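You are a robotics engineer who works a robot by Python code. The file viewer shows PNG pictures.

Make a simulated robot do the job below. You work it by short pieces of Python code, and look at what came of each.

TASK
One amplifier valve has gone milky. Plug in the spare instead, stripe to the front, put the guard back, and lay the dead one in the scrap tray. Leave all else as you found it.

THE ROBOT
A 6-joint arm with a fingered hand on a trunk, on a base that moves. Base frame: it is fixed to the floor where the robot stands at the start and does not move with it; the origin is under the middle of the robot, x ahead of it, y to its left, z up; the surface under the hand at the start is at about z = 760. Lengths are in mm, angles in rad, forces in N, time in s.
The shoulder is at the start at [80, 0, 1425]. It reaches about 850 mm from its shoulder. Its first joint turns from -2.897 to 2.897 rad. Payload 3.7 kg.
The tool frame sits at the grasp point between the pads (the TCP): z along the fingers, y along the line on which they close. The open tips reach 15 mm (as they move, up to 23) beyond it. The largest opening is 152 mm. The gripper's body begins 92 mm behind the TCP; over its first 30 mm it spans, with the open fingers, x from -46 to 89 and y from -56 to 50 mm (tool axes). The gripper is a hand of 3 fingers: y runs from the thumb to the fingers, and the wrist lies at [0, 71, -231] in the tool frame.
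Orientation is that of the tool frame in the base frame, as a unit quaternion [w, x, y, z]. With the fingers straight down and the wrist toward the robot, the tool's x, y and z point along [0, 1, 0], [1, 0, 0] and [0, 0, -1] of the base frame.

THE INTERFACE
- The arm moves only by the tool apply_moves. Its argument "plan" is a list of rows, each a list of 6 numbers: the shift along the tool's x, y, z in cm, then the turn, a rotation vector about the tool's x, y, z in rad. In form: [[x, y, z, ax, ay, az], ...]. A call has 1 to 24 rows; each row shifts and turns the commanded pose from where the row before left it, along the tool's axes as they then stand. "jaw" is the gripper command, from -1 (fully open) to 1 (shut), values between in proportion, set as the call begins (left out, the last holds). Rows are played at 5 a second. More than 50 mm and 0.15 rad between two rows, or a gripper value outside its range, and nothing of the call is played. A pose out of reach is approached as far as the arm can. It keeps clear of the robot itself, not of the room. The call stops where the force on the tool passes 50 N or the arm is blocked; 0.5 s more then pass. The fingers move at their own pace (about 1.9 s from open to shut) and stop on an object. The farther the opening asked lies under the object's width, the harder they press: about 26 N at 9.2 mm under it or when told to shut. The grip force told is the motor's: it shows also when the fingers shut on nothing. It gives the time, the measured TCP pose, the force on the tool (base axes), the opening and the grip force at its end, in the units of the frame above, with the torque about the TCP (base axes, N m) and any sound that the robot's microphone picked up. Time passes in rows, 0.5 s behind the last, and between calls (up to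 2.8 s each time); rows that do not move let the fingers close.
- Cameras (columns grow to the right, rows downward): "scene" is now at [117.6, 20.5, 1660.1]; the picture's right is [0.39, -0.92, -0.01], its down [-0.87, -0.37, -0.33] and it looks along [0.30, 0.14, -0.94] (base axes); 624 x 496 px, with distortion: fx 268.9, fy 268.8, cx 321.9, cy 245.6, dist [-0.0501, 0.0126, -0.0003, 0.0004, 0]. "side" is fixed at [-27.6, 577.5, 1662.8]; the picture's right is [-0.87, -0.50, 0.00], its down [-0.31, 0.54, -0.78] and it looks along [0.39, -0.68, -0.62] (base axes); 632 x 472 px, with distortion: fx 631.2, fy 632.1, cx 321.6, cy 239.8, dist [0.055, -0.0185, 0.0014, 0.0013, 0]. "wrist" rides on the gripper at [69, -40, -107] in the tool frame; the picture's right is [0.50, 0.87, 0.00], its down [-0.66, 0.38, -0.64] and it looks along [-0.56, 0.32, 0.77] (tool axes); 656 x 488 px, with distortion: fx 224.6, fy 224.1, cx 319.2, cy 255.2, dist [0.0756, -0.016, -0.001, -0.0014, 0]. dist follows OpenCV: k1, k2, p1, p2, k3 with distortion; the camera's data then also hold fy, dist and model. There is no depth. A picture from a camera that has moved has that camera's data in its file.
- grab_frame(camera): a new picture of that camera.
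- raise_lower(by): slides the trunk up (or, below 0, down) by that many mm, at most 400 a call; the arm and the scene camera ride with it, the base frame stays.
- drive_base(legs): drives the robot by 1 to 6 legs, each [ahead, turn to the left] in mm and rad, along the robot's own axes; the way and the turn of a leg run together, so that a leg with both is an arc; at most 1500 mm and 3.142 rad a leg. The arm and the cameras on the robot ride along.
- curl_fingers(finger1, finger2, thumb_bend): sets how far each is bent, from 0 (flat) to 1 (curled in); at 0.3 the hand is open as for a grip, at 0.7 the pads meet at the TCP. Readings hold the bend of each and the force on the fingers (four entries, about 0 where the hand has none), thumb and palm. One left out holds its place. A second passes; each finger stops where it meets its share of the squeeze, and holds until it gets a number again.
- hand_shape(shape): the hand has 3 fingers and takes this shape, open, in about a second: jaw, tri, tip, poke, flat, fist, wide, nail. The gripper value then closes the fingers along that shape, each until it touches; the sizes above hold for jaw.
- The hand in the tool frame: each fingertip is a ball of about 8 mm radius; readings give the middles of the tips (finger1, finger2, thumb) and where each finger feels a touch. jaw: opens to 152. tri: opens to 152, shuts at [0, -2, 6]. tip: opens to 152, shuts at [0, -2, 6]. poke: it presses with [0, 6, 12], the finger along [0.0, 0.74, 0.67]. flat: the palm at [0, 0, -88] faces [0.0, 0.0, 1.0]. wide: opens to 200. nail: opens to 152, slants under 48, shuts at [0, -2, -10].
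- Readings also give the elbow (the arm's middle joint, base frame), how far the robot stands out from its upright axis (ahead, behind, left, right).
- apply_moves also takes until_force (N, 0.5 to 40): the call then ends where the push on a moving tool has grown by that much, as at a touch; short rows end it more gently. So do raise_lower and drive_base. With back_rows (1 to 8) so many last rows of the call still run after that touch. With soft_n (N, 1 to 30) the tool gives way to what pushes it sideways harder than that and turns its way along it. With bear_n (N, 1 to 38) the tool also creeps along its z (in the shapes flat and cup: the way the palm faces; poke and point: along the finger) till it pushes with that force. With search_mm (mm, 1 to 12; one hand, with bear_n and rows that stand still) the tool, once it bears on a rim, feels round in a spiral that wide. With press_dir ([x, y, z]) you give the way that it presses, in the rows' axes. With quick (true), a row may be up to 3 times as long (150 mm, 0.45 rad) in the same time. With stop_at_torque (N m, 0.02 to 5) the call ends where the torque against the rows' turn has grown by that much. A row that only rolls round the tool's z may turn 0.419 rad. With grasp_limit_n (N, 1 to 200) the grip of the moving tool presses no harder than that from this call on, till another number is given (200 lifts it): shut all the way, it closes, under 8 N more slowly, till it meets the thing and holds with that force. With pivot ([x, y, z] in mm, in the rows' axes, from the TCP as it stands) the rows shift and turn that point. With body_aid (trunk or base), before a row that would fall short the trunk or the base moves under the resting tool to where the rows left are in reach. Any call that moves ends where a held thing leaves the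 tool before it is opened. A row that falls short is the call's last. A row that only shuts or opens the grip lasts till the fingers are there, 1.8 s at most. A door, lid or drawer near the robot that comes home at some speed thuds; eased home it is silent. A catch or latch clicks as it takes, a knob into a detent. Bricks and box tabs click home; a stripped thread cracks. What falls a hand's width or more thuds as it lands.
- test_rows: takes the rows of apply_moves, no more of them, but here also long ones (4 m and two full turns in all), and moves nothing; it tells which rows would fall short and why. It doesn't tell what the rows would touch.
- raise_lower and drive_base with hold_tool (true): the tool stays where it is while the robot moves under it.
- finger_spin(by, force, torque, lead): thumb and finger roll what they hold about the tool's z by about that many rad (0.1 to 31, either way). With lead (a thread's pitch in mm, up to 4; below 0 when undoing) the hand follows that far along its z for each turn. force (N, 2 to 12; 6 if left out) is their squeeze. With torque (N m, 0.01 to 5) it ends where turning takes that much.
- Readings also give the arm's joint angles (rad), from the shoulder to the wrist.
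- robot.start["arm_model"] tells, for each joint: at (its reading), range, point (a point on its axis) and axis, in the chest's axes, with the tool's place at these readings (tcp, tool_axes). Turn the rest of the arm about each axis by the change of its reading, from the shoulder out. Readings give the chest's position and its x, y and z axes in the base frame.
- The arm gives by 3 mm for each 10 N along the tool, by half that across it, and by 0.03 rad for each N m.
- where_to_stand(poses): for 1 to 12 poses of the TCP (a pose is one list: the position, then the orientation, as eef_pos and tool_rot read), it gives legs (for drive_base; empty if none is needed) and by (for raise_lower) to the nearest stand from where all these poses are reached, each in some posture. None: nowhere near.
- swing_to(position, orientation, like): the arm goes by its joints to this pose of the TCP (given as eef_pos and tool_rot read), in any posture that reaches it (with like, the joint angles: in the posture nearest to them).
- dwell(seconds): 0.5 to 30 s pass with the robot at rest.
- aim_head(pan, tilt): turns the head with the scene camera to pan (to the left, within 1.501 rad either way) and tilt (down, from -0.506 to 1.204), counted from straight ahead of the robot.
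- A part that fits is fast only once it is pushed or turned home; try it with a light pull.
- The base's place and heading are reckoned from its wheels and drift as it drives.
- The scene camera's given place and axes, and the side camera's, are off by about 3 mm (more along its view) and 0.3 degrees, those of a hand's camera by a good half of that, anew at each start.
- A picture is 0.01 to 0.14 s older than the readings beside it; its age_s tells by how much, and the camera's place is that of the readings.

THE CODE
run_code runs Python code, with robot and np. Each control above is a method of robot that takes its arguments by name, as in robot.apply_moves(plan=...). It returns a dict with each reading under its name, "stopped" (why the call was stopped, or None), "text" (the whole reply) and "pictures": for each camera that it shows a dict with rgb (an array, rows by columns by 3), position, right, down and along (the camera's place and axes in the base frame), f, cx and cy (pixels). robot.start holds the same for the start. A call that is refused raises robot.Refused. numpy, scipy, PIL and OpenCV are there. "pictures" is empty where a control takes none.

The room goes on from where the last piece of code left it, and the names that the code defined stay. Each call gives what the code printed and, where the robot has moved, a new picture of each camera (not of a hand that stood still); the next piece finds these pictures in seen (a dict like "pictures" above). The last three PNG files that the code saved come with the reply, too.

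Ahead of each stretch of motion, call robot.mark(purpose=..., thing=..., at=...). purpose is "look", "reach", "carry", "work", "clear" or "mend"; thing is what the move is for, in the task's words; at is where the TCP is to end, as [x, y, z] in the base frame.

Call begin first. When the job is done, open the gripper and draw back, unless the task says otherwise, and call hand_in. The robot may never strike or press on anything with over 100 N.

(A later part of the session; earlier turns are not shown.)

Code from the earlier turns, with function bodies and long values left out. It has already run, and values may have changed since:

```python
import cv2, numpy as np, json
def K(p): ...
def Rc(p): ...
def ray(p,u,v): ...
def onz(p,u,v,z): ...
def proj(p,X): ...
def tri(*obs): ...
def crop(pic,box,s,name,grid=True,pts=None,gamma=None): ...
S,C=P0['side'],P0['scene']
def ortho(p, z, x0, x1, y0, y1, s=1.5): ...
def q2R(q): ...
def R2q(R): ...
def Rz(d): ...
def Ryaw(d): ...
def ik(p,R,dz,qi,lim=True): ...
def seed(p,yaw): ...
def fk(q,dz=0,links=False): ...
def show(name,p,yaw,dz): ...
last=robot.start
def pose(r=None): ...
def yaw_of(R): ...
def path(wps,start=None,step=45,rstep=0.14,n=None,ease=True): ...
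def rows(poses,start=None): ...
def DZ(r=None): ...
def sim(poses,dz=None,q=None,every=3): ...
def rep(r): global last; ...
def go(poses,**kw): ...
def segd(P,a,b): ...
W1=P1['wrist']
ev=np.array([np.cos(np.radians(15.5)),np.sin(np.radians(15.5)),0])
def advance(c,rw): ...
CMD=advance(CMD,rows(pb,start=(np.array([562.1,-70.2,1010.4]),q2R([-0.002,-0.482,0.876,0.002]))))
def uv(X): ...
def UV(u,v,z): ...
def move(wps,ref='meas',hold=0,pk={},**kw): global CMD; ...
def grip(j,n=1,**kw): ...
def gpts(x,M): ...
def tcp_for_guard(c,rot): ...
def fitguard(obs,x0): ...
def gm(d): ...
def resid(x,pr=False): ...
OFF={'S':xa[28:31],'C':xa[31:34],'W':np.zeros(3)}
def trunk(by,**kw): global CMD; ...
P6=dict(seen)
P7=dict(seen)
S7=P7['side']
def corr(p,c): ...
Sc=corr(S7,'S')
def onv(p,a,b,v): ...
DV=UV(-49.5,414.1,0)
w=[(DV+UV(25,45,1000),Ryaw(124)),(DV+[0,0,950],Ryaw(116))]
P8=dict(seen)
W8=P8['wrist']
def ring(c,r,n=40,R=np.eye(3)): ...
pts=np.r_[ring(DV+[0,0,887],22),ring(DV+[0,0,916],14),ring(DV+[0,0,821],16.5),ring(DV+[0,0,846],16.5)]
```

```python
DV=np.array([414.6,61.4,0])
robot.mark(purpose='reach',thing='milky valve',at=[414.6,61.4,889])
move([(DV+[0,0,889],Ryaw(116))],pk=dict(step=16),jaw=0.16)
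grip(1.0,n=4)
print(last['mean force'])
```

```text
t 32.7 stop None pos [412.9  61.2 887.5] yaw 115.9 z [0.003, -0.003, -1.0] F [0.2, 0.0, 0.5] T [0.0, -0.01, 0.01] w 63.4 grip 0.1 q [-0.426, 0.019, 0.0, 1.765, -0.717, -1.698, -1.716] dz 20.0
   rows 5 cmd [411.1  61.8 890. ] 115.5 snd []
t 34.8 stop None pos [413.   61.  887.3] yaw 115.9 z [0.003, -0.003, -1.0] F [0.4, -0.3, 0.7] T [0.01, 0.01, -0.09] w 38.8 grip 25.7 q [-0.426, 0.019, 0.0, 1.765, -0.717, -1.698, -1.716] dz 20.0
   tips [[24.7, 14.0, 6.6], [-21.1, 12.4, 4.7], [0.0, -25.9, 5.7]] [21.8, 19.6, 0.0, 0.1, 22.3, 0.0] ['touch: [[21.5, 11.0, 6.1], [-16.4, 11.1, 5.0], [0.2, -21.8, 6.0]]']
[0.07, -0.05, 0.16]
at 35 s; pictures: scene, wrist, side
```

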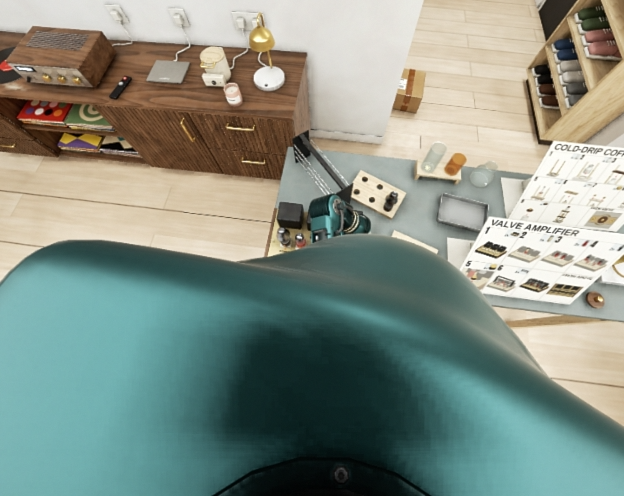

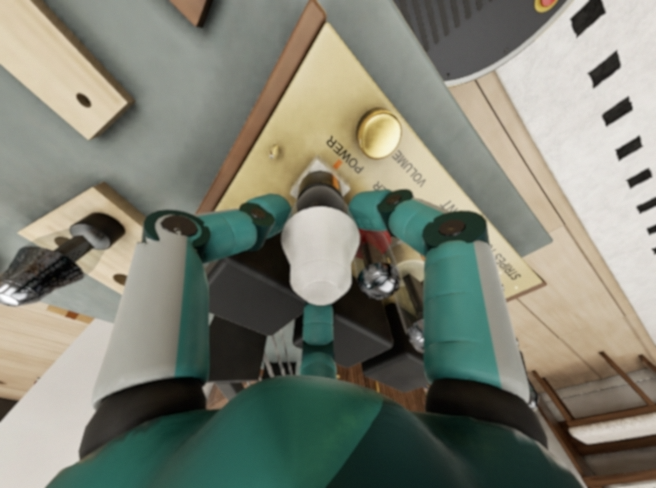

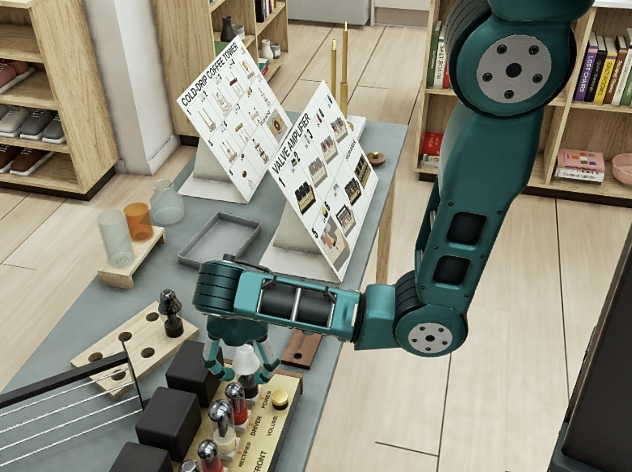

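```python
P9=dict(seen);W9=P9['wrist'];SEAT=pose();SEATR=last
crop(W9,(260,135,375,320),7,'a.png')
robot.mark(purpose='work',thing='milky valve',at=[413,61,925])
p,R=pose()
move([(p+[0,0,10],R)],pk=dict(n=5,ease=False))
print(last['fingertips'],last.get('touch'),last['finger forces'])
```

```text
t 37.0 stop None pos [414.1  60.4 898.7] yaw 115.9 z [0.0, 0.0, -1.0] F [0.3, -0.3, -0.4] T [0.0, -0.05, -0.04] w 39.1 grip 18.2 q [-0.424, 0.021, 0.0, 1.801, -0.721, -1.728, -1.744] dz 20.0
   rows 5 cmd [411.3  61.9 900. ] 115.5 snd ['heard: pop']
[[24.7, 14.0, 6.6], [-21.1, 12.4, 4.7], [0.0, -25.9, 5.7]] [[21.2, 10.9, 5.9], [-17.0, 10.8, 4.7], [0.1, -20.9, 6.3]] [18.4, 16.8, 0.0, 0.1, 18.1, 0.1]
at 37 s; pictures: scene, wrist, side, a.png
```

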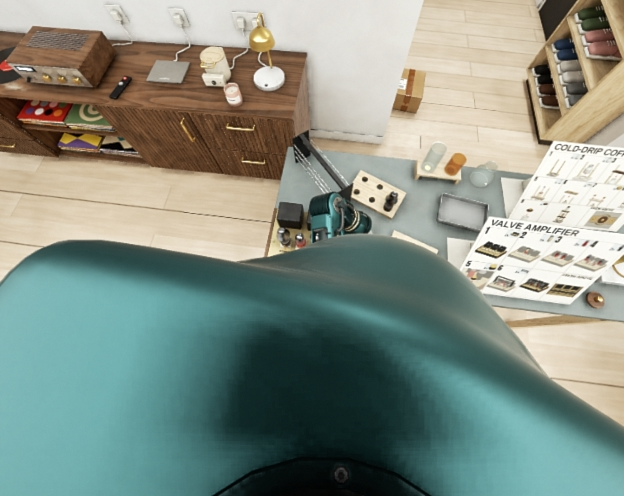

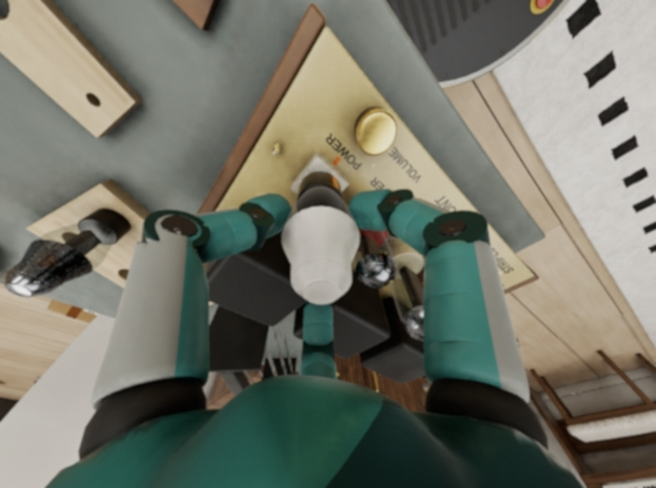

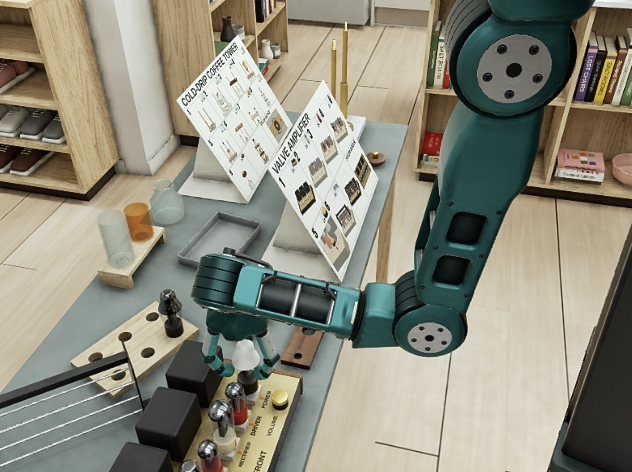

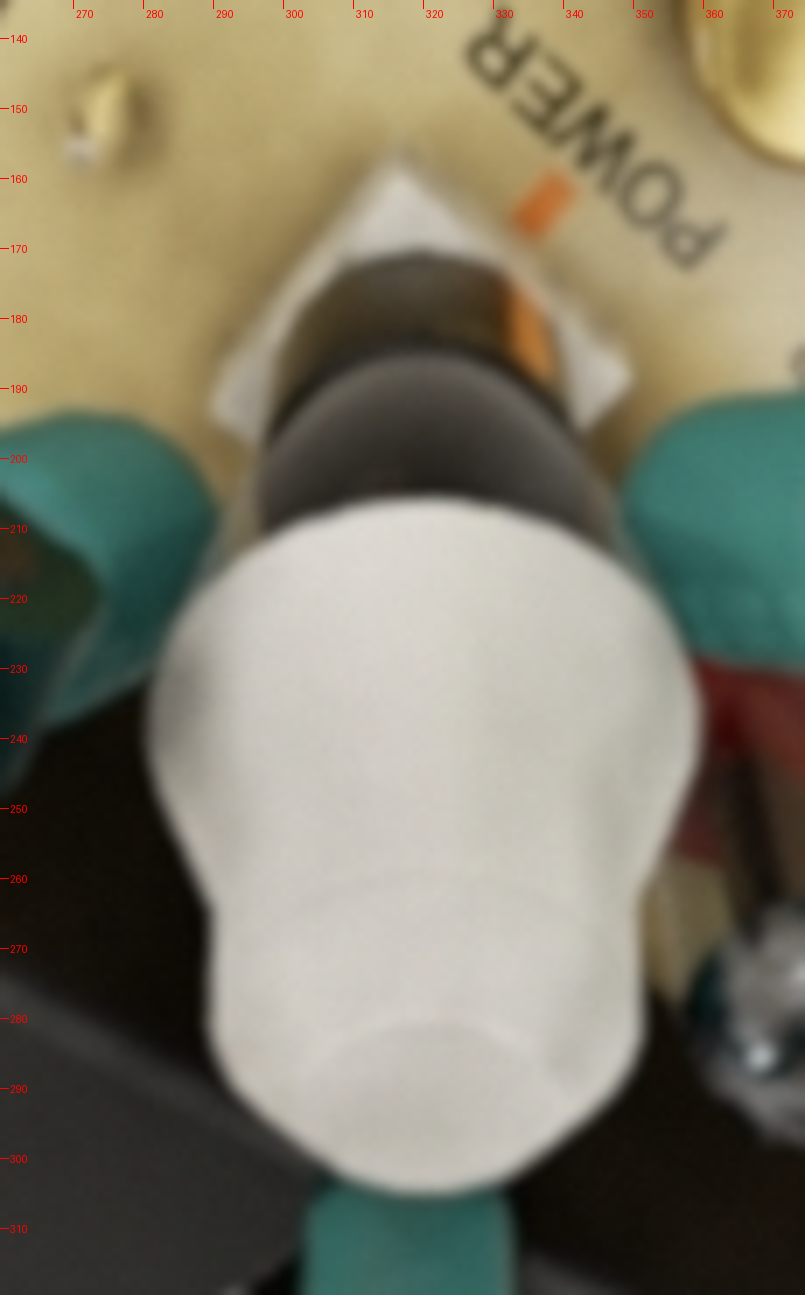

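```python
P10=dict(seen)
H_=np.array([718.,42,767])
robot.mark(purpose='carry',thing='milky valve',at=[718,42,833])
p,R=pose()
move([(p+[0,0,32],R),(np.array([432,61,968.]),Ryaw(119))],pk=dict(step=16))
for dz in (-130,-150,-170,-190):
    print(dz)
    for nm,pp,yy in (('park',(718,42,833),150),('park',(718,42,833),162),('spare',(643,-15,833),-70),('spare',(643,-15,833),-85),('spare',(643,-15,900),-70),('spare',(643,-15,900),-85)):
        show(nm,pp,yy,dz)
```

```text
t 39.4 stop None pos [431.   61.4 967.4] yaw 119.0 z [0.001, -0.004, -1.0] F [-0.7, 0.9, -1.6] T [0.03, 0.0, 0.01] w 38.6 grip 25.6 q [-0.408, 0.105, 0.0, 1.97, -0.749, -1.874, -1.969] dz 20.0
   rows 6 cmd [429.9  63.5 969.1] 118.6 snd []
-130
park (718, 42, 833) 150 -130 [-0.14  0.96  0.    0.55 -0.51 -0.96 -2.29] 0.0 elbow [ 402.   41. 1121.]
park (718, 42, 833) 162 -130 [-0.12  0.9   0.    0.68 -0.35 -0.93 -2.59] 0.0 elbow [ 392.   33. 1104.]
spare (643, -15, 833) -70 -130 [ 0.14  1.1   0.    0.24  0.61 -1.66  1.03] 1.5 elbow [ 423.  -47. 1165.]
spare (643, -15, 833) -85 -130 [ 0.15  0.9   0.    0.66  0.68 -1.7   1.37] 0.0 elbow [ 392.  -46. 1106.]
spare (643, -15, 900) -70 -130 [ 0.14  0.98  0.    0.75  0.67 -1.99  1.27] 0.0 elbow [ 406.  -44. 1129.]
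spare (643, -15, 900) -85 -130 [ 0.15  0.89  0.    0.94  0.73 -1.91  1.54] 0.0 elbow [ 390.  -45. 1103.]
-150
park (718, 42, 833) 150 -150 [-0.14  0.93  0.    0.68 -0.48 -1.05 -2.35] 0.0 elbow [ 397.   40. 1095.]
park (718, 42, 833) 162 -150 [-0.12  0.88  0.    0.78 -0.33 -1.01 -2.63] 0.0 elbow [ 389.   33. 1081.]
spare (643, -15, 833) -70 -150 [ 0.14  1.02  0.    0.48  0.63 -1.81  1.13] 0.0 elbow [ 412.  -45. 1121.]
spare (643, -15, 833) -85 -150 [ 0.15  0.89  0.    0.76  0.69 -1.77  1.43] 0.0 elbow [ 389.  -45. 1083.]
spare (643, -15, 900) -70 -150 [ 0.14  1.02  0.    0.72  0.68 -2.01  1.3 ] 5.5 elbow [ 413.  -45. 1122.]
spare (643, -15, 900) -85 -150 [ 0.15  0.91  0.    0.99  0.74 -1.95  1.59] 0.0 elbow [ 392.  -46. 1087.]
-170
park (718, 42, 833) 150 -170 [-0.14  0.93  0.    0.77 -0.46 -1.13 -2.39] 0.0 elbow [ 395.   40. 1073.]
park (718, 42, 833) 162 -170 [-0.12  0.88  0.    0.85 -0.31 -1.08 -2.65] 0.0 elbow [ 389.   33. 1061.]
spare (643, -15, 833) -70 -170 [ 0.14  0.99  0.    0.62  0.64 -1.9   1.2 ] 0.0 elbow [ 407.  -44. 1093.]
spare (643, -15, 833) -85 -170 [ 0.15  0.89  0.    0.84  0.71 -1.83  1.48] 0.0 elbow [ 388.  -45. 1062.]
spare (643, -15, 900) -70 -170 [ 0.14  1.1   0.    0.63  0.68 -2.01  1.3 ] 12.4 elbow [ 422.  -46. 1125.]
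spare (643, -15, 900) -85 -170 [ 0.15  0.92  0.    1.03  0.76 -1.99  1.63] 0.0 elbow [ 395.  -46. 1072.]
-190
park (718, 42, 833) 150 -190 [-0.14  0.93  0.    0.84 -0.44 -1.19 -2.43] 0.0 elbow [ 396.   40. 1053.]
park (718, 42, 833) 162 -190 [-0.12  0.89  0.    0.91 -0.3  -1.15 -2.68] 0.0 elbow [ 389.   33. 1043.]
spare (643, -15, 833) -70 -190 [ 0.14  0.99  0.    0.71  0.66 -1.96  1.25] 0.0 elbow [ 406.  -44. 1071.]
spare (643, -15, 833) -85 -190 [ 0.15  0.9   0.    0.91  0.72 -1.88  1.52] 0.0 elbow [ 389.  -45. 1044.]
spare (643, -15, 900) -70 -190 [ 0.14  1.18  0.    0.53  0.68 -2.01  1.29] 17.7 elbow [ 431.  -47. 1131.]
spare (643, -15, 900) -85 -190 [ 0.15  0.96  0.    1.02  0.77 -2.01  1.66] 5.6 elbow [ 400.  -47. 1062.]
at 39 s; pictures: scene, wrist, side
```

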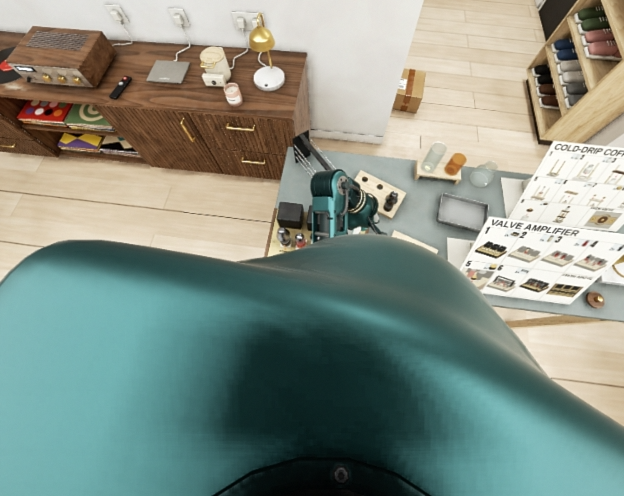

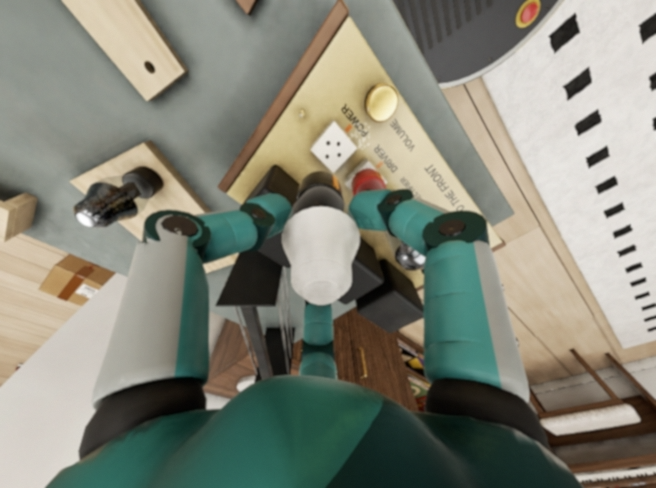

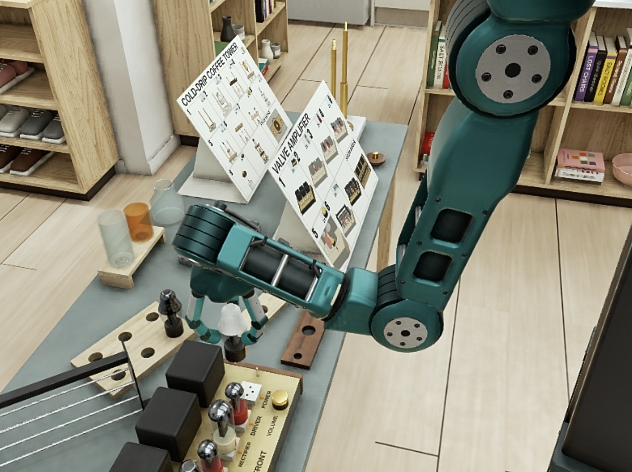

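```python
P11=dict(seen);W11=P11['wrist'];S11=P11['side'];POSE11=pose()
crop(W11,(290,100,370,180),13,'a.png')
crop(S11,(210,295,280,415),10,'b.png',gamma=0.7)
crop(W11,(60,135,190,240),9,'c.png',gamma=0.6)
```

```text
at 39 s; pictures: a.png, b.png, c.png
```

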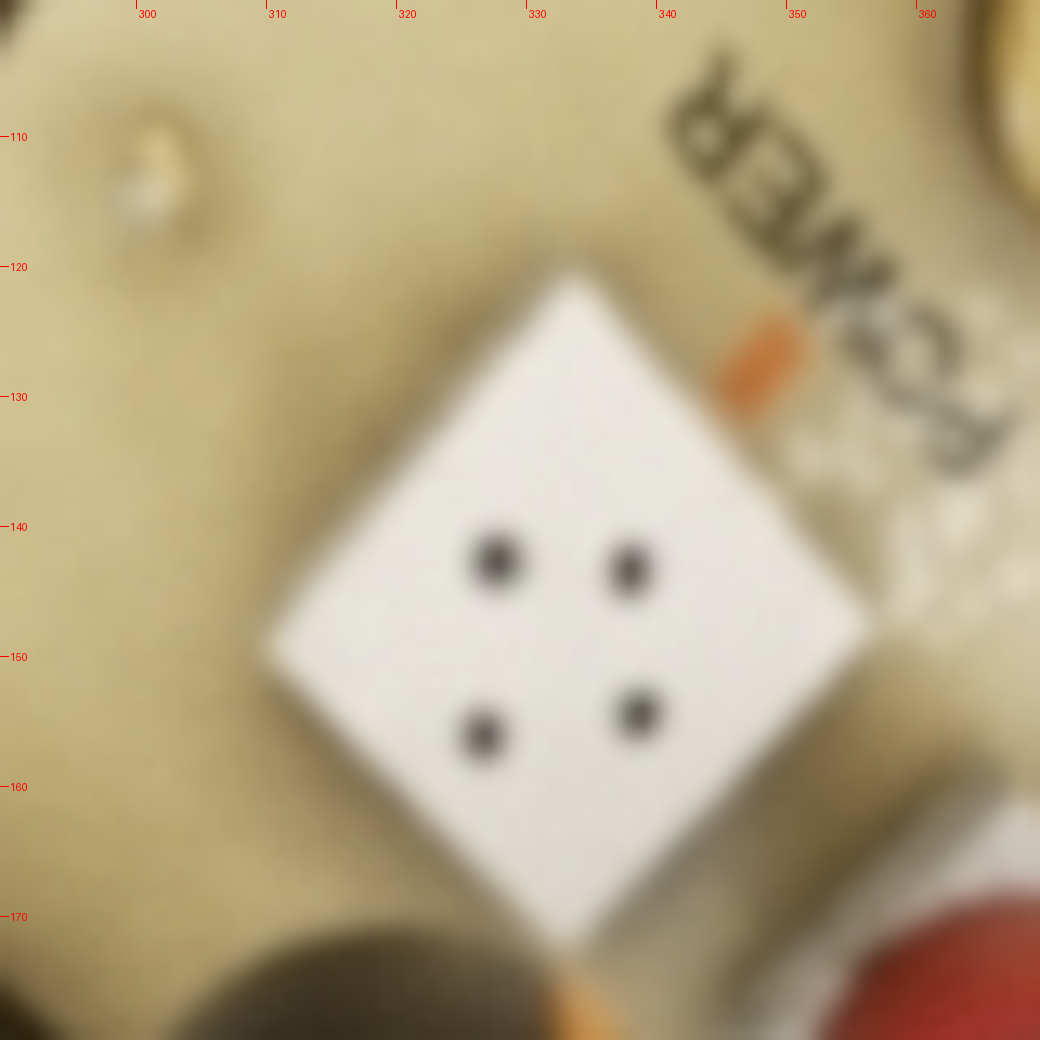

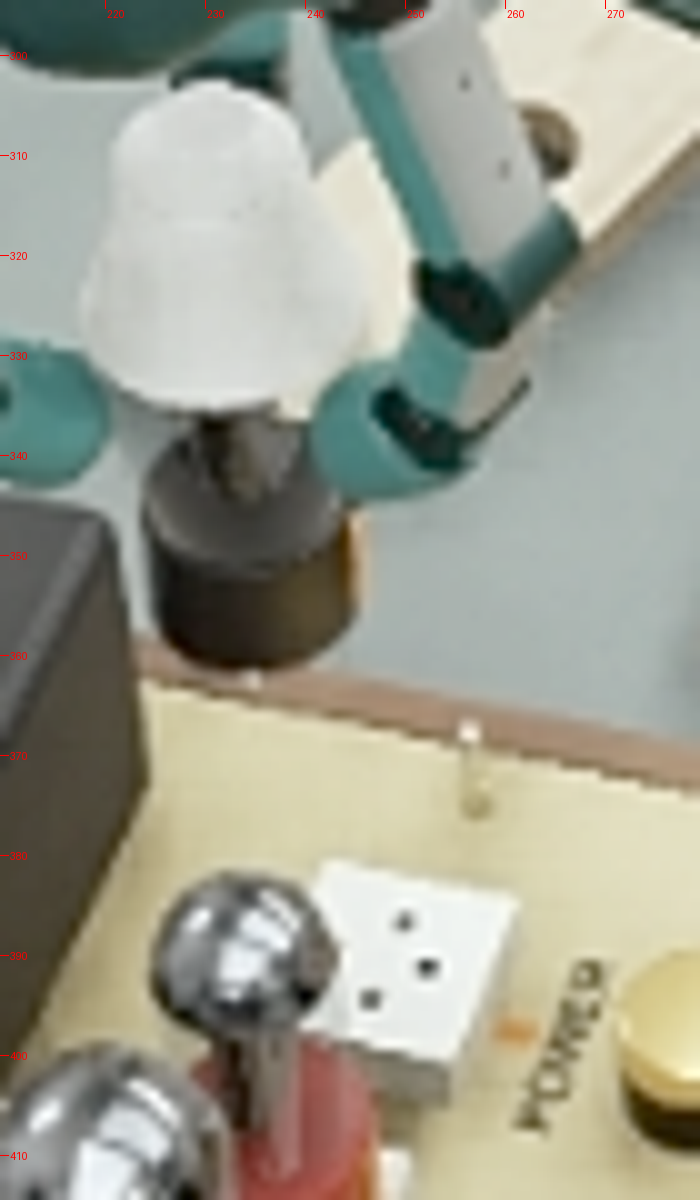

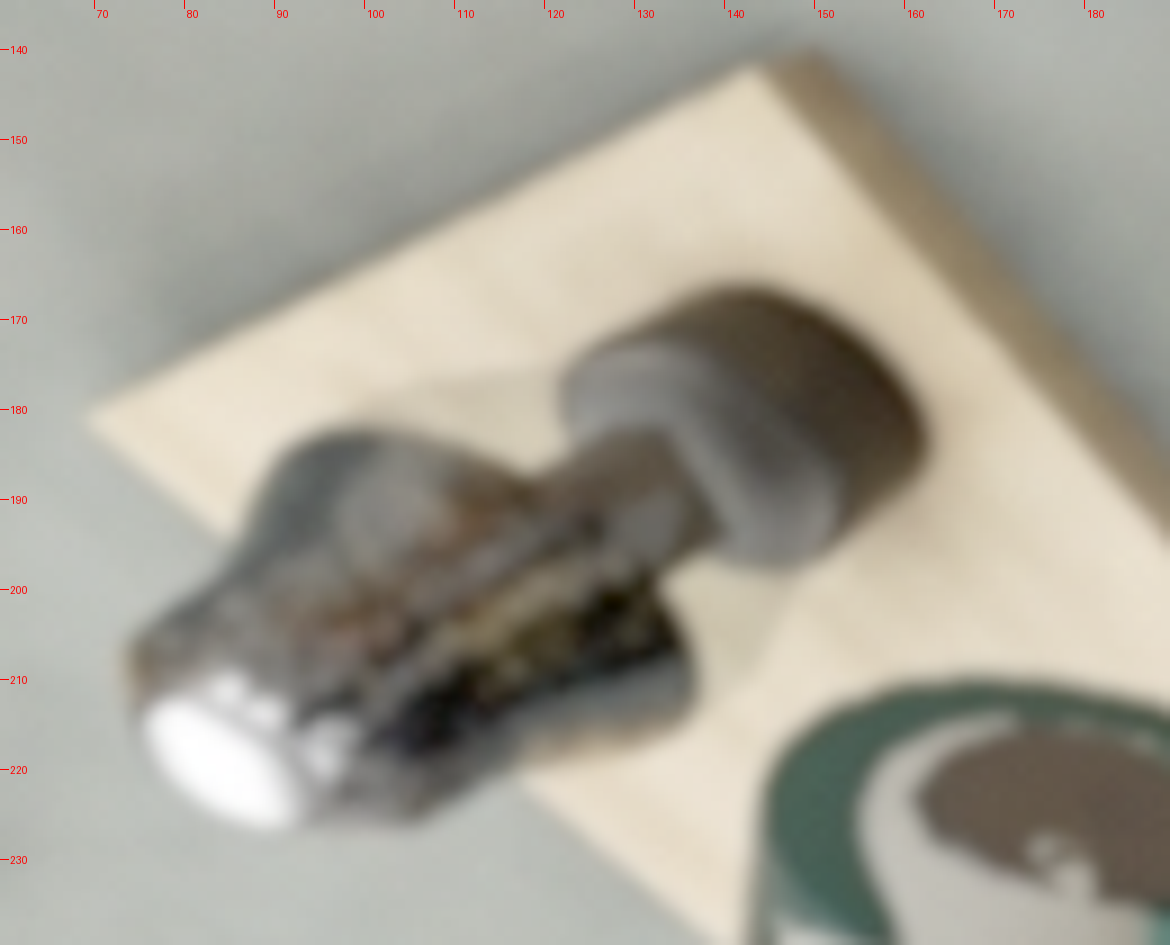

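```python
T={'FR':[(W11,333.6,119.7),(W9,316.5,157.5),(W8,317,133.8),(S11,261.3,384.7)],
'BR':[(W11,309.6,149.5),(W9,288.8,193),(W8,293.8,163),(S11,242.3,380.3)],
'FL':[(W11,356.8,147.7),(W9,350,188.3),(W8,343.3,159.2),(S11,254.3,401)],
'pin':[(W11,300.3,114.8),(W9,271,155.7),(W8,281.3,130),(S11,256.4,367.5)]}
for k,o in T.items():
    a,e=tri(*o[:3]);b,e2=tri(*o[:3],(corr(o[3][0],'S'),*o[3][1:]));print(k,uv(a),np.array(e),'with side',uv(b),np.array(e2))
for z in (818,820,822):
    hs=np.array([uv(onz(W11,*a,z)) for a in [(327.8,142.7),(338,143.4),(326.7,156.1),(338.7,154.4)]])
    cs=np.array([uv(onz(W11,*a,z)) for a in [(333.6,119.7),(309.6,149.5),(356.8,147.7),(333,173.3)]])
    c9=np.array([uv(onz(W9,*a,z)) for a in [(288.8,193),(350,188.3)]]).mean(0);c8=np.array([uv(onz(W8,*a,z)) for a in [(293.8,163),(343.3,159.2)]]).mean(0)
    print(z,'centre',cs.mean(0),c9,c8,'\n',(hs-cs.mean(0))[:,:2].round(1).tolist(),(cs-cs.mean(0))[:,:2].round(1).tolist())
p,R=SEAT;print('valve centre by touch',uv(p+R@[2.4,0.2,6]))
print('rack near right',tri((W11,143.5,141.7),(W1,286.5,157),(corr(S,'S'),198.3,328)),tri((W11,69,181),(W1,194,146.5),(corr(S,'S'),155.5,300.5)))
for n,a in dict(h1=(95.3,357.3),h2=(124.8,336.3),h3=(118.2,374.7),h4=(147.5,352),h5=(151.5,316)).items(): print(n,onz(corr(S,'S'),*a,768))
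print('spare top',tri((W11,84,219),(corr(S,'S'),166.5,290.8),(corr(C,'C'),394.5,190.5)))
```

```text
FR [-70.69 395.73 826.89] [0.34 0.61 0.92] with side [-69.21 397.36 818.15] [1.21 0.19 0.95 0.52]
BR [-70.61 430.58 826.5 ] [0.72 0.55 1.19] with side [-69.43 432.58 819.33] [0.88 0.74 1.56 1.08]
FL [-36.49 395.96 827.18] [0.38 0.55 0.83] with side [-33.99 397.36 819.62] [0.78 0.68 1.05 0.43]
pin [-96.49 413.36 833.25] [0.36 0.42 0.77] with side [-96.13 415.32 825.71] [1.   0.46 0.88 0.22]
818 centre [-51.   414.39 818.  ] [-50.69 415.78 818.  ] [-52.4  416.13 818.  ] 
 [[-8.1, -0.1], [0.1, -6.9], [0.2, 10.0], [8.4, -0.1]] [[-18.2, -18.2], [-17.6, 17.8], [17.6, -17.7], [18.3, 18.1]]
820 centre [-51.45 414.08 820.  ] [-51.27 415.09 820.  ] [-52.84 415.62 820.  ] 
 [[-8.1, -0.1], [0.1, -6.9], [0.2, 9.9], [8.3, -0.1]] [[-18.1, -18.1], [-17.5, 17.7], [17.4, -17.5], [18.1, 17.9]]
822 centre [-51.89 413.78 822.  ] [-51.84 414.41 822.  ] [-53.28 415.1  822.  ] 
 [[-8.0, -0.1], [0.1, -6.8], [0.2, 9.8], [8.3, -0.1]] [[-17.9, -18.0], [-17.3, 17.6], [17.3, -17.4], [18.0, 17.8]]
valve centre by touch [-51.85 411.9  881.3 ]
rack near right (array([611.35, -46.48, 768.18]), [1.9879245559774712, 1.2338532044635764, 1.5326583382955021]) (array([736.78, -63.62, 769.42]), [2.921576697302548, 0.37696160397019574, 2.6050335539085596])
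h1 [728.94 107.28 768.  ]
h2 [719.12  41.82 768.  ]
h3 [663.07 116.57 768.  ]
h4 [654.35  50.29 768.  ]
h5 [712.02 -24.49 768.  ]
spare top (array([641.17, -13.77, 879.23]), [4.807820334786102, 1.6372030970368405, 3.4280880179500133])
at 39 s; pictures: none, as the robot has not moved
```

```python
SOCK=UV(-51.9,412.7,822);PINR=UV(-96,414,828)
Rp=Ryaw(160);vo=np.array([2.3,0.2,0])
H2=np.array([719.3,41.8,768.])
tp=H2-Rp@vo
w=[(np.array([475,58,995.]),Ryaw(128)),(np.r_[tp[:2]+[1,0],1045],Rp)]
move(w,ref='cmd',pk=dict(step=35))
trunk(-175)
```

```text
t 42.9 stop None pos [ 722.    44.2 1048. ] yaw 160.2 z [-0.001, 0.004, -1.0] F [0.1, 0.4, -1.1] T [0.0, 0.01, -0.01] w 39.0 grip 18.1 q [-0.122, 0.897, 0.0, 0.927, -0.318, -1.176, -2.646] dz 20.0
   rows 10 cmd [ 721.3   43.9 1045. ] 160.0 snd []
t 45.7 stop None pos [722.5  44.8 874.2] yaw 160.5 z [0.007, 0.01, -1.0] F [0.0, -0.4, 0.1] T [0.02, -0.02, 0.0] w 39.1 grip 26.5 q [-0.12, 0.909, 0.0, 0.894, -0.314, -1.148, -2.639] dz -155.0
at 46 s; pictures: scene, wrist, side
```

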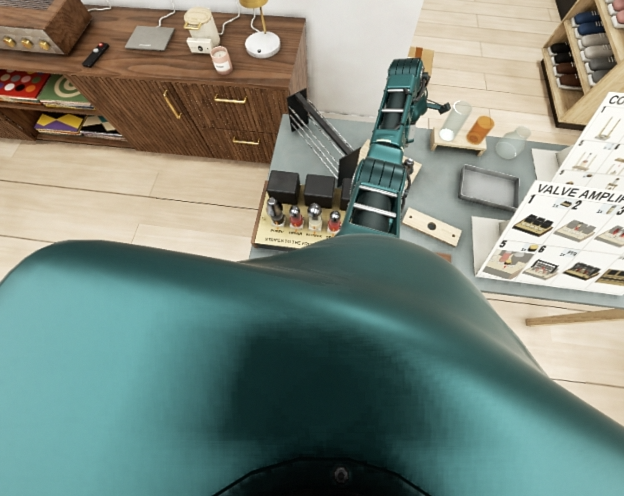

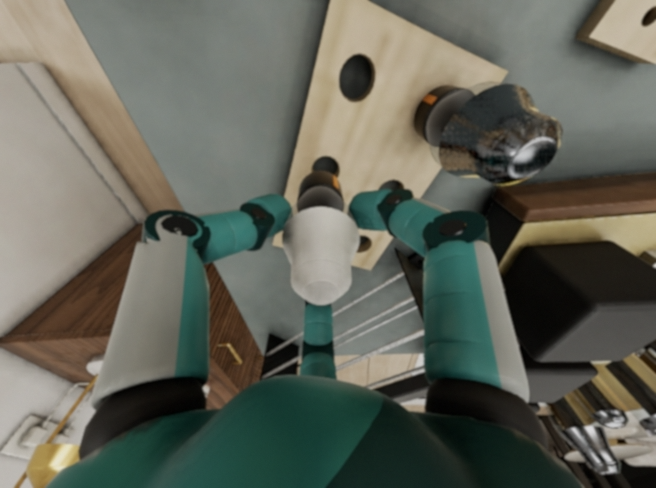

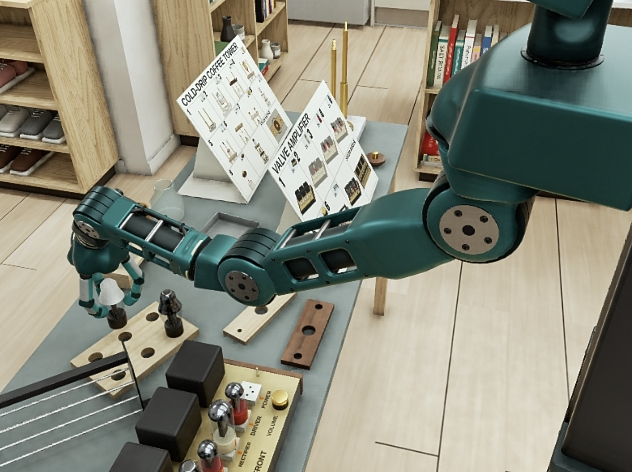

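```python
P12=dict(seen);W12=P12['wrist'];S12=P12['side']
holes={k:onz(corr(S,'S'),*a,768) for k,a in dict(h1=(95.3,357.3),h2=(124.8,336.3),h3=(118.2,374.7),h4=(147.5,352),h5=(151.5,316)).items()}
pts=np.vstack([ring(h,12,24) for h in holes.values()])
crop(W12,(295,45,415,215),7,'a.png',pts=proj(W12,pts))
crop(W12,(405,70,570,195),8,'b.png',gamma=0.7)
crop(S12,(90,270,150,350),12,'c.png',gamma=0.7)
```

```text
at 46 s; pictures: a.png, b.png, c.png
```

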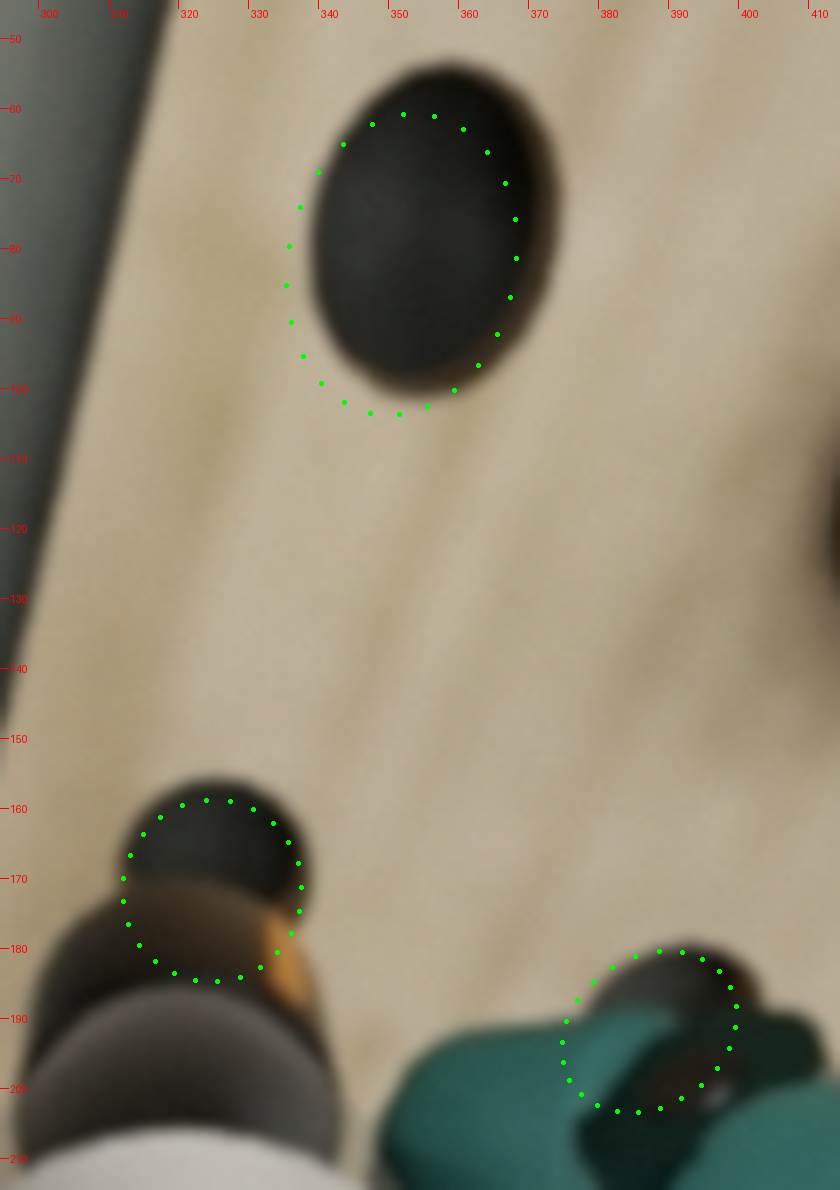

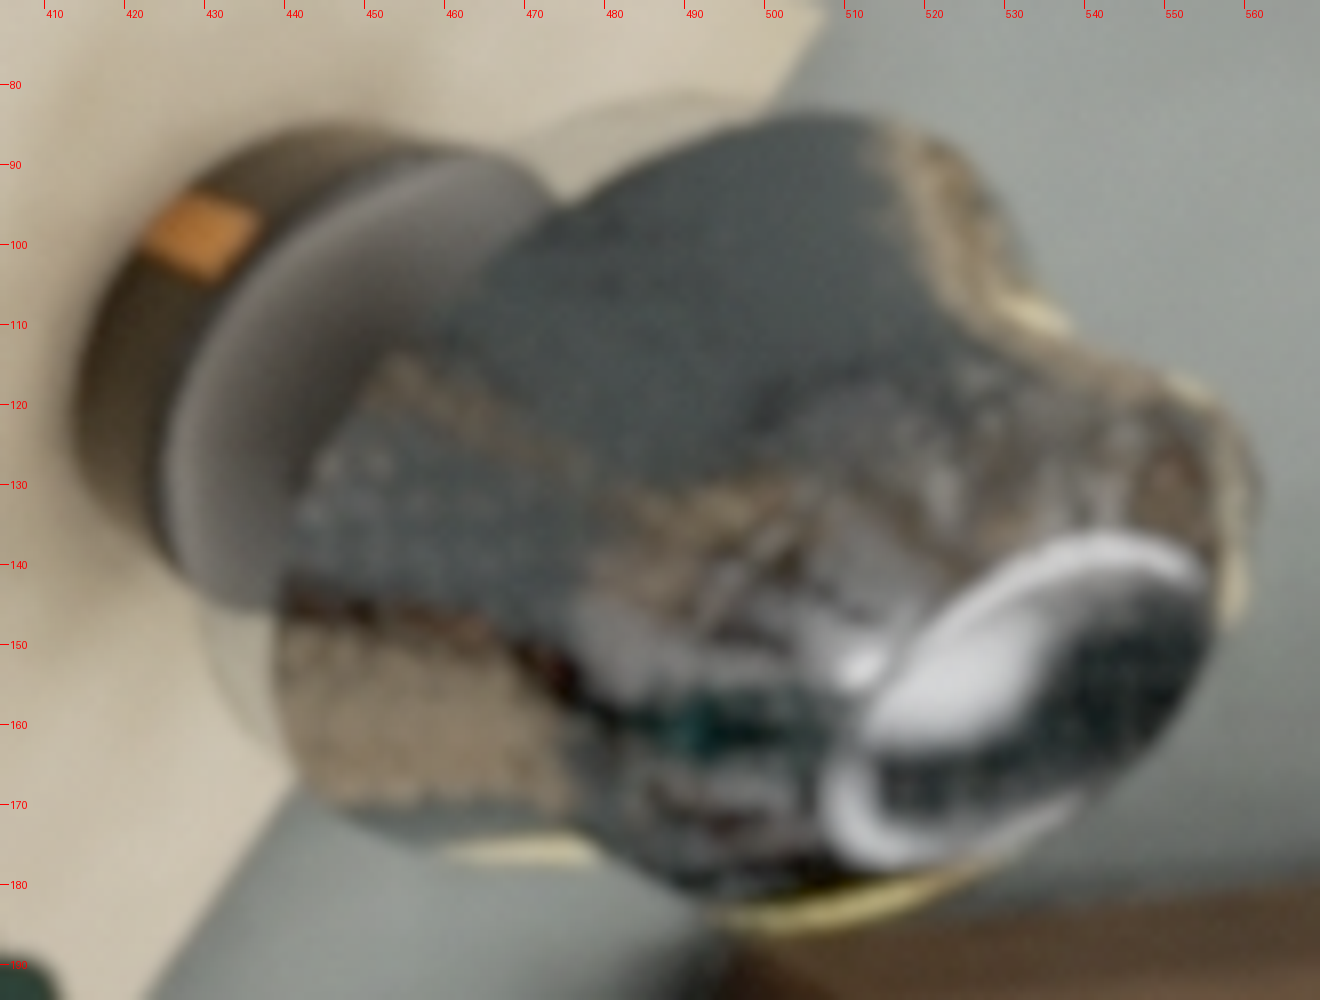

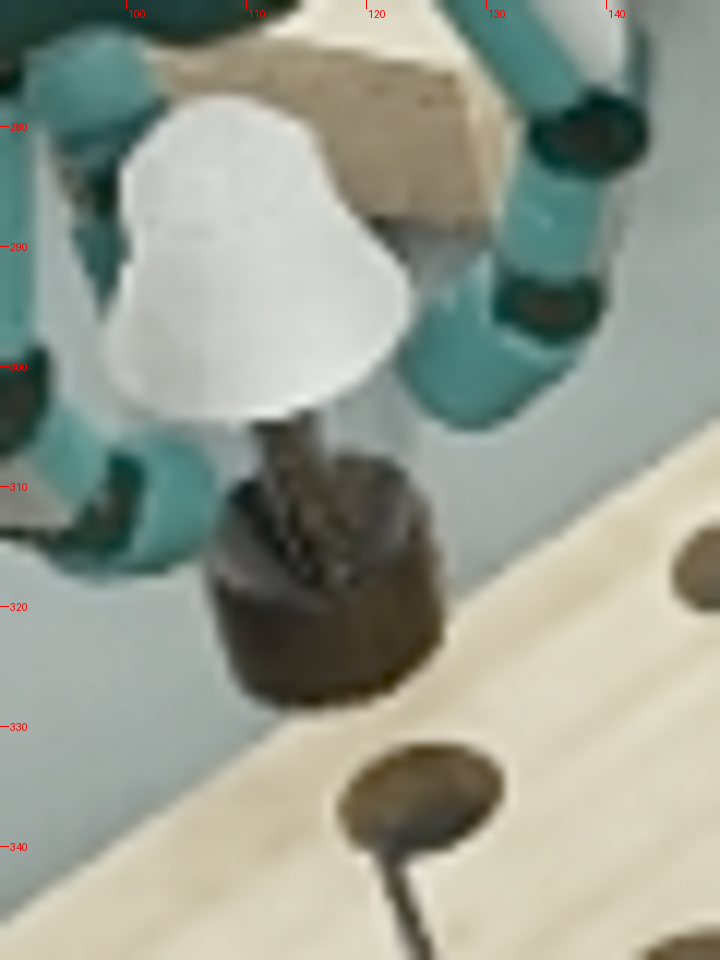

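```python
def circ(pts):
    pts=np.array(pts)[:,:2];A=np.c_[2*pts,np.ones(len(pts))];s=np.linalg.lstsq(A,(pts**2).sum(1),rcond=None)[0];return s[:2],np.sqrt(s[2]+s[:2]@s[:2])
def oncyl(p,a,b,c,r):
    o,d=ray(p,a,b);oo=o[:2]-c[:2];A=d[:2]@d[:2];B=2*oo@d[:2];Cc=oo@oo-r*r;t=(-B-np.sqrt(B*B-4*A*Cc))/2/A;X=o+t*d
    return np.degrees(np.arctan2(X[1]-c[1],X[0]-c[0])),X[2]
for z in (766,769,772):
    c5,r5=circ([onz(W12,*a,z) for a in [(357.5,53.3),(374.7,74),(353.5,101.5),(339,80),(368.5,58),(345,61),(368,94),(342.5,94)]])
    c2,r2=circ([onz(W12,*a,z) for a in [(325.5,155.5),(311.3,169),(339.3,169),(315.5,159.8),(335.3,159.5)]])
    cb,rb=circ([onz(W12,*a,z) for a in [(445,84.5),(435,88),(421.5,99.5),(415,111),(413.5,121),(416,130)]])
    ct,rt=circ([onz(W12,*a,z+25) for a in [(462,88.5),(448,92),(435,103),(426.5,117),(424,129),(428,141.5),(472,94)]])
    print(z,'h5',c5,r5,'h2',c2,r2,'pitch',np.linalg.norm(c5-c2),'spare bot',cb,rb,'top',ct,rt,'stripe',oncyl(W12,429.3,99,ct,rt+0.3))
p,R=pose();print('valve axis at pins',p+R@[2.3,0.2,70])
# dead valve's stripe when seated, for calibration
print('dead stripe seated',oncyl(W9,335.3,181.5,SOCK,16.8))
```

```text
766 h5 [709.07 -27.49] 13.095769320322187 h2 [718.84  40.78] 13.215272634373362 pitch 68.97182485989563 spare bot [640.71 -17.87] 17.076149501770406 top [640.77 -17.62] 16.93055772505255 stripe (np.float64(-28.27146133049843), np.float64(778.814159628416))
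769 h5 [709.46 -27.6 ] 12.913037655353074 h2 [719.09  39.72] 13.030873481312604 pitch 68.00942730370966 spare bot [642.05 -18.12] 16.83787764825283 top [642.29 -17.9 ] 16.66323312939361 stripe (np.float64(-28.26516888763824), np.float64(782.0192380493764))
772 h5 [709.84 -27.71] 12.730305990427443 h2 [719.34  38.66] 12.846474328294999 pitch 67.047029747545 spare bot [643.39 -18.36] 16.599605794762013 top [643.8  -18.18] 16.39590853373388 stripe (np.float64(-28.25867522823005), np.float64(785.2243159055678))
valve axis at pins [722.07  43.41 804.18]
dead stripe seated (np.float64(-162.8028972599011), np.float64(838.8858502326418))
at 46 s; pictures: none, as the robot has not moved
```

```python
H2=np.array([719.1,39.5,770.]);SP=np.array([642.8,-18.1,770.])
Rp=Ryaw(160.3);tp=H2-Rp@vo
robot.mark(purpose='carry',thing='milky valve',at=np.r_[tp[:2],836].round(1).tolist())
move([(np.r_[tp[:2],853],Rp)],pk=dict(n=3,ease=False))
p,R=pose();ax=p+R@[2.3,0.2,75];print('pins at',ax,'err',ax[:2]-H2[:2])
d=H2[:2]-ax[:2]
if np.linalg.norm(d)<3:
    move([(p+np.r_[d,-3],R),(p+np.r_[d,-24],R)],pk=dict(n=8,ease=False),until_force=2.5)
    print(last['fingertips'],last.get('touch'))
```

```text
t 46.8 stop None pos [720.8  41.5 850.7] yaw 160.0 z [-0.005, 0.004, -1.0] F [0.9, 0.1, -0.8] T [-0.04, 0.0, 0.0] w 39.0 grip 26.1 q [-0.117, 0.906, 0.0, 0.819, -0.33, -1.086, -2.616] dz -155.0
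   rows 3 cmd [719.2  41.1 850.1] 159.8 snd []
pins at [719.45  39.69 775.7 ] err [0.35 0.19]
NOT MOVED: would fall short: row 7 (row 7: the arm is stretched; short by 4.0 mm and 0.0 rad; the last pose is in reach with the trunk moved by -50.0 mm; with body_aid the robot looks for a place from which the rows are in reach)
fingertips at the last pose, as now bent (base frame): [[698.0, 22.0, 822.0], [715.0, 65.0, 822.0], [744.0, 32.0, 821.0]]
Traceback (most recent call last):
  File "code41", line 9, in <module>
    move([(p+np.r_[d,-3],R),(p+np.r_[d,-24],R)],pk=dict(n=8,ease=False),until_force=2.5)
    ~~~~^^^^^^^^^^^^^^^^^^^^^^^^^^^^^^^^^^^^^^^^^^^^^^^^^^^^^^^^^^^^^^^^^^^^^^^^^^^^^^^^
  File "code15", line 10, in move
    print('NOT MOVED:',t);raise RuntimeError('short')
                          ^^^^^^^^^^^^^^^^^^^^^^^^^^^
RuntimeError: short
at 47 s; pictures: scene, wrist, side
```

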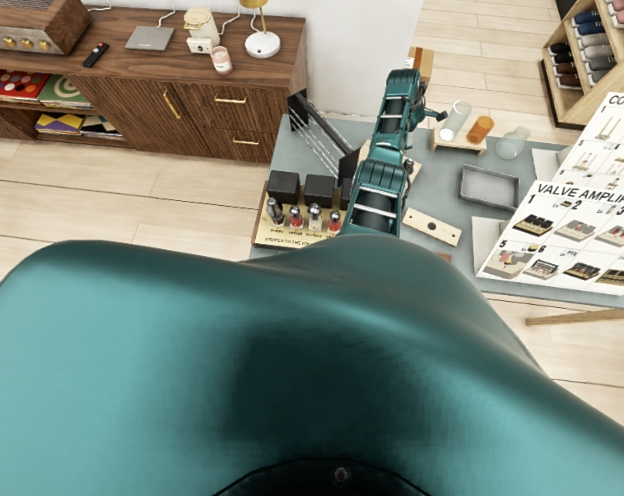

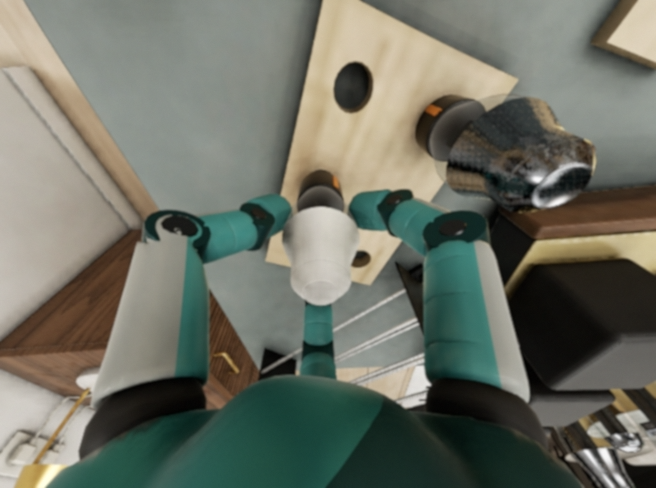

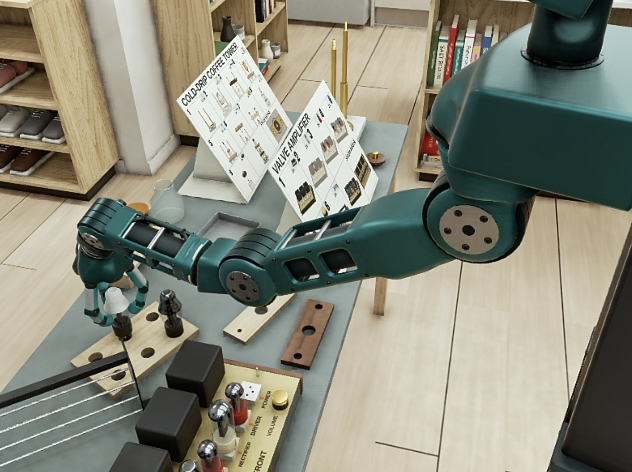

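```python
P13=dict(seen)
trunk(-21,until_force=2.5)
print(last['fingertips'],last.get('touch'))
s=robot.grab_frame(camera='side')['pictures']['side']
crop(s,(90,280,190,360),10,'a.png',gamma=0.7)
```

```text
t 48.5 stop the force on the tool changed by as much as was asked; the commanded pose is now the measured one pos [717.8  41.4 836.3] yaw 160.4 z [-0.004, -0.001, -1.0] F [-0.4, 0.3, 2.5] T [-0.01, -0.06, 0.02] w 39.2 grip 26.2 q [-0.119, 0.899, 0.0, 0.841, -0.33, -1.1, -2.625] dz -170.0
[[24.7, 13.5, 5.6], [-21.1, 12.4, 4.7], [-0.2, -25.7, 5.0]] [[20.2, 12.5, 5.7], [-17.0, 10.6, 5.6], [0.0, -21.2, 5.7]]
at 49 s; pictures: scene, wrist, side, a.png
```

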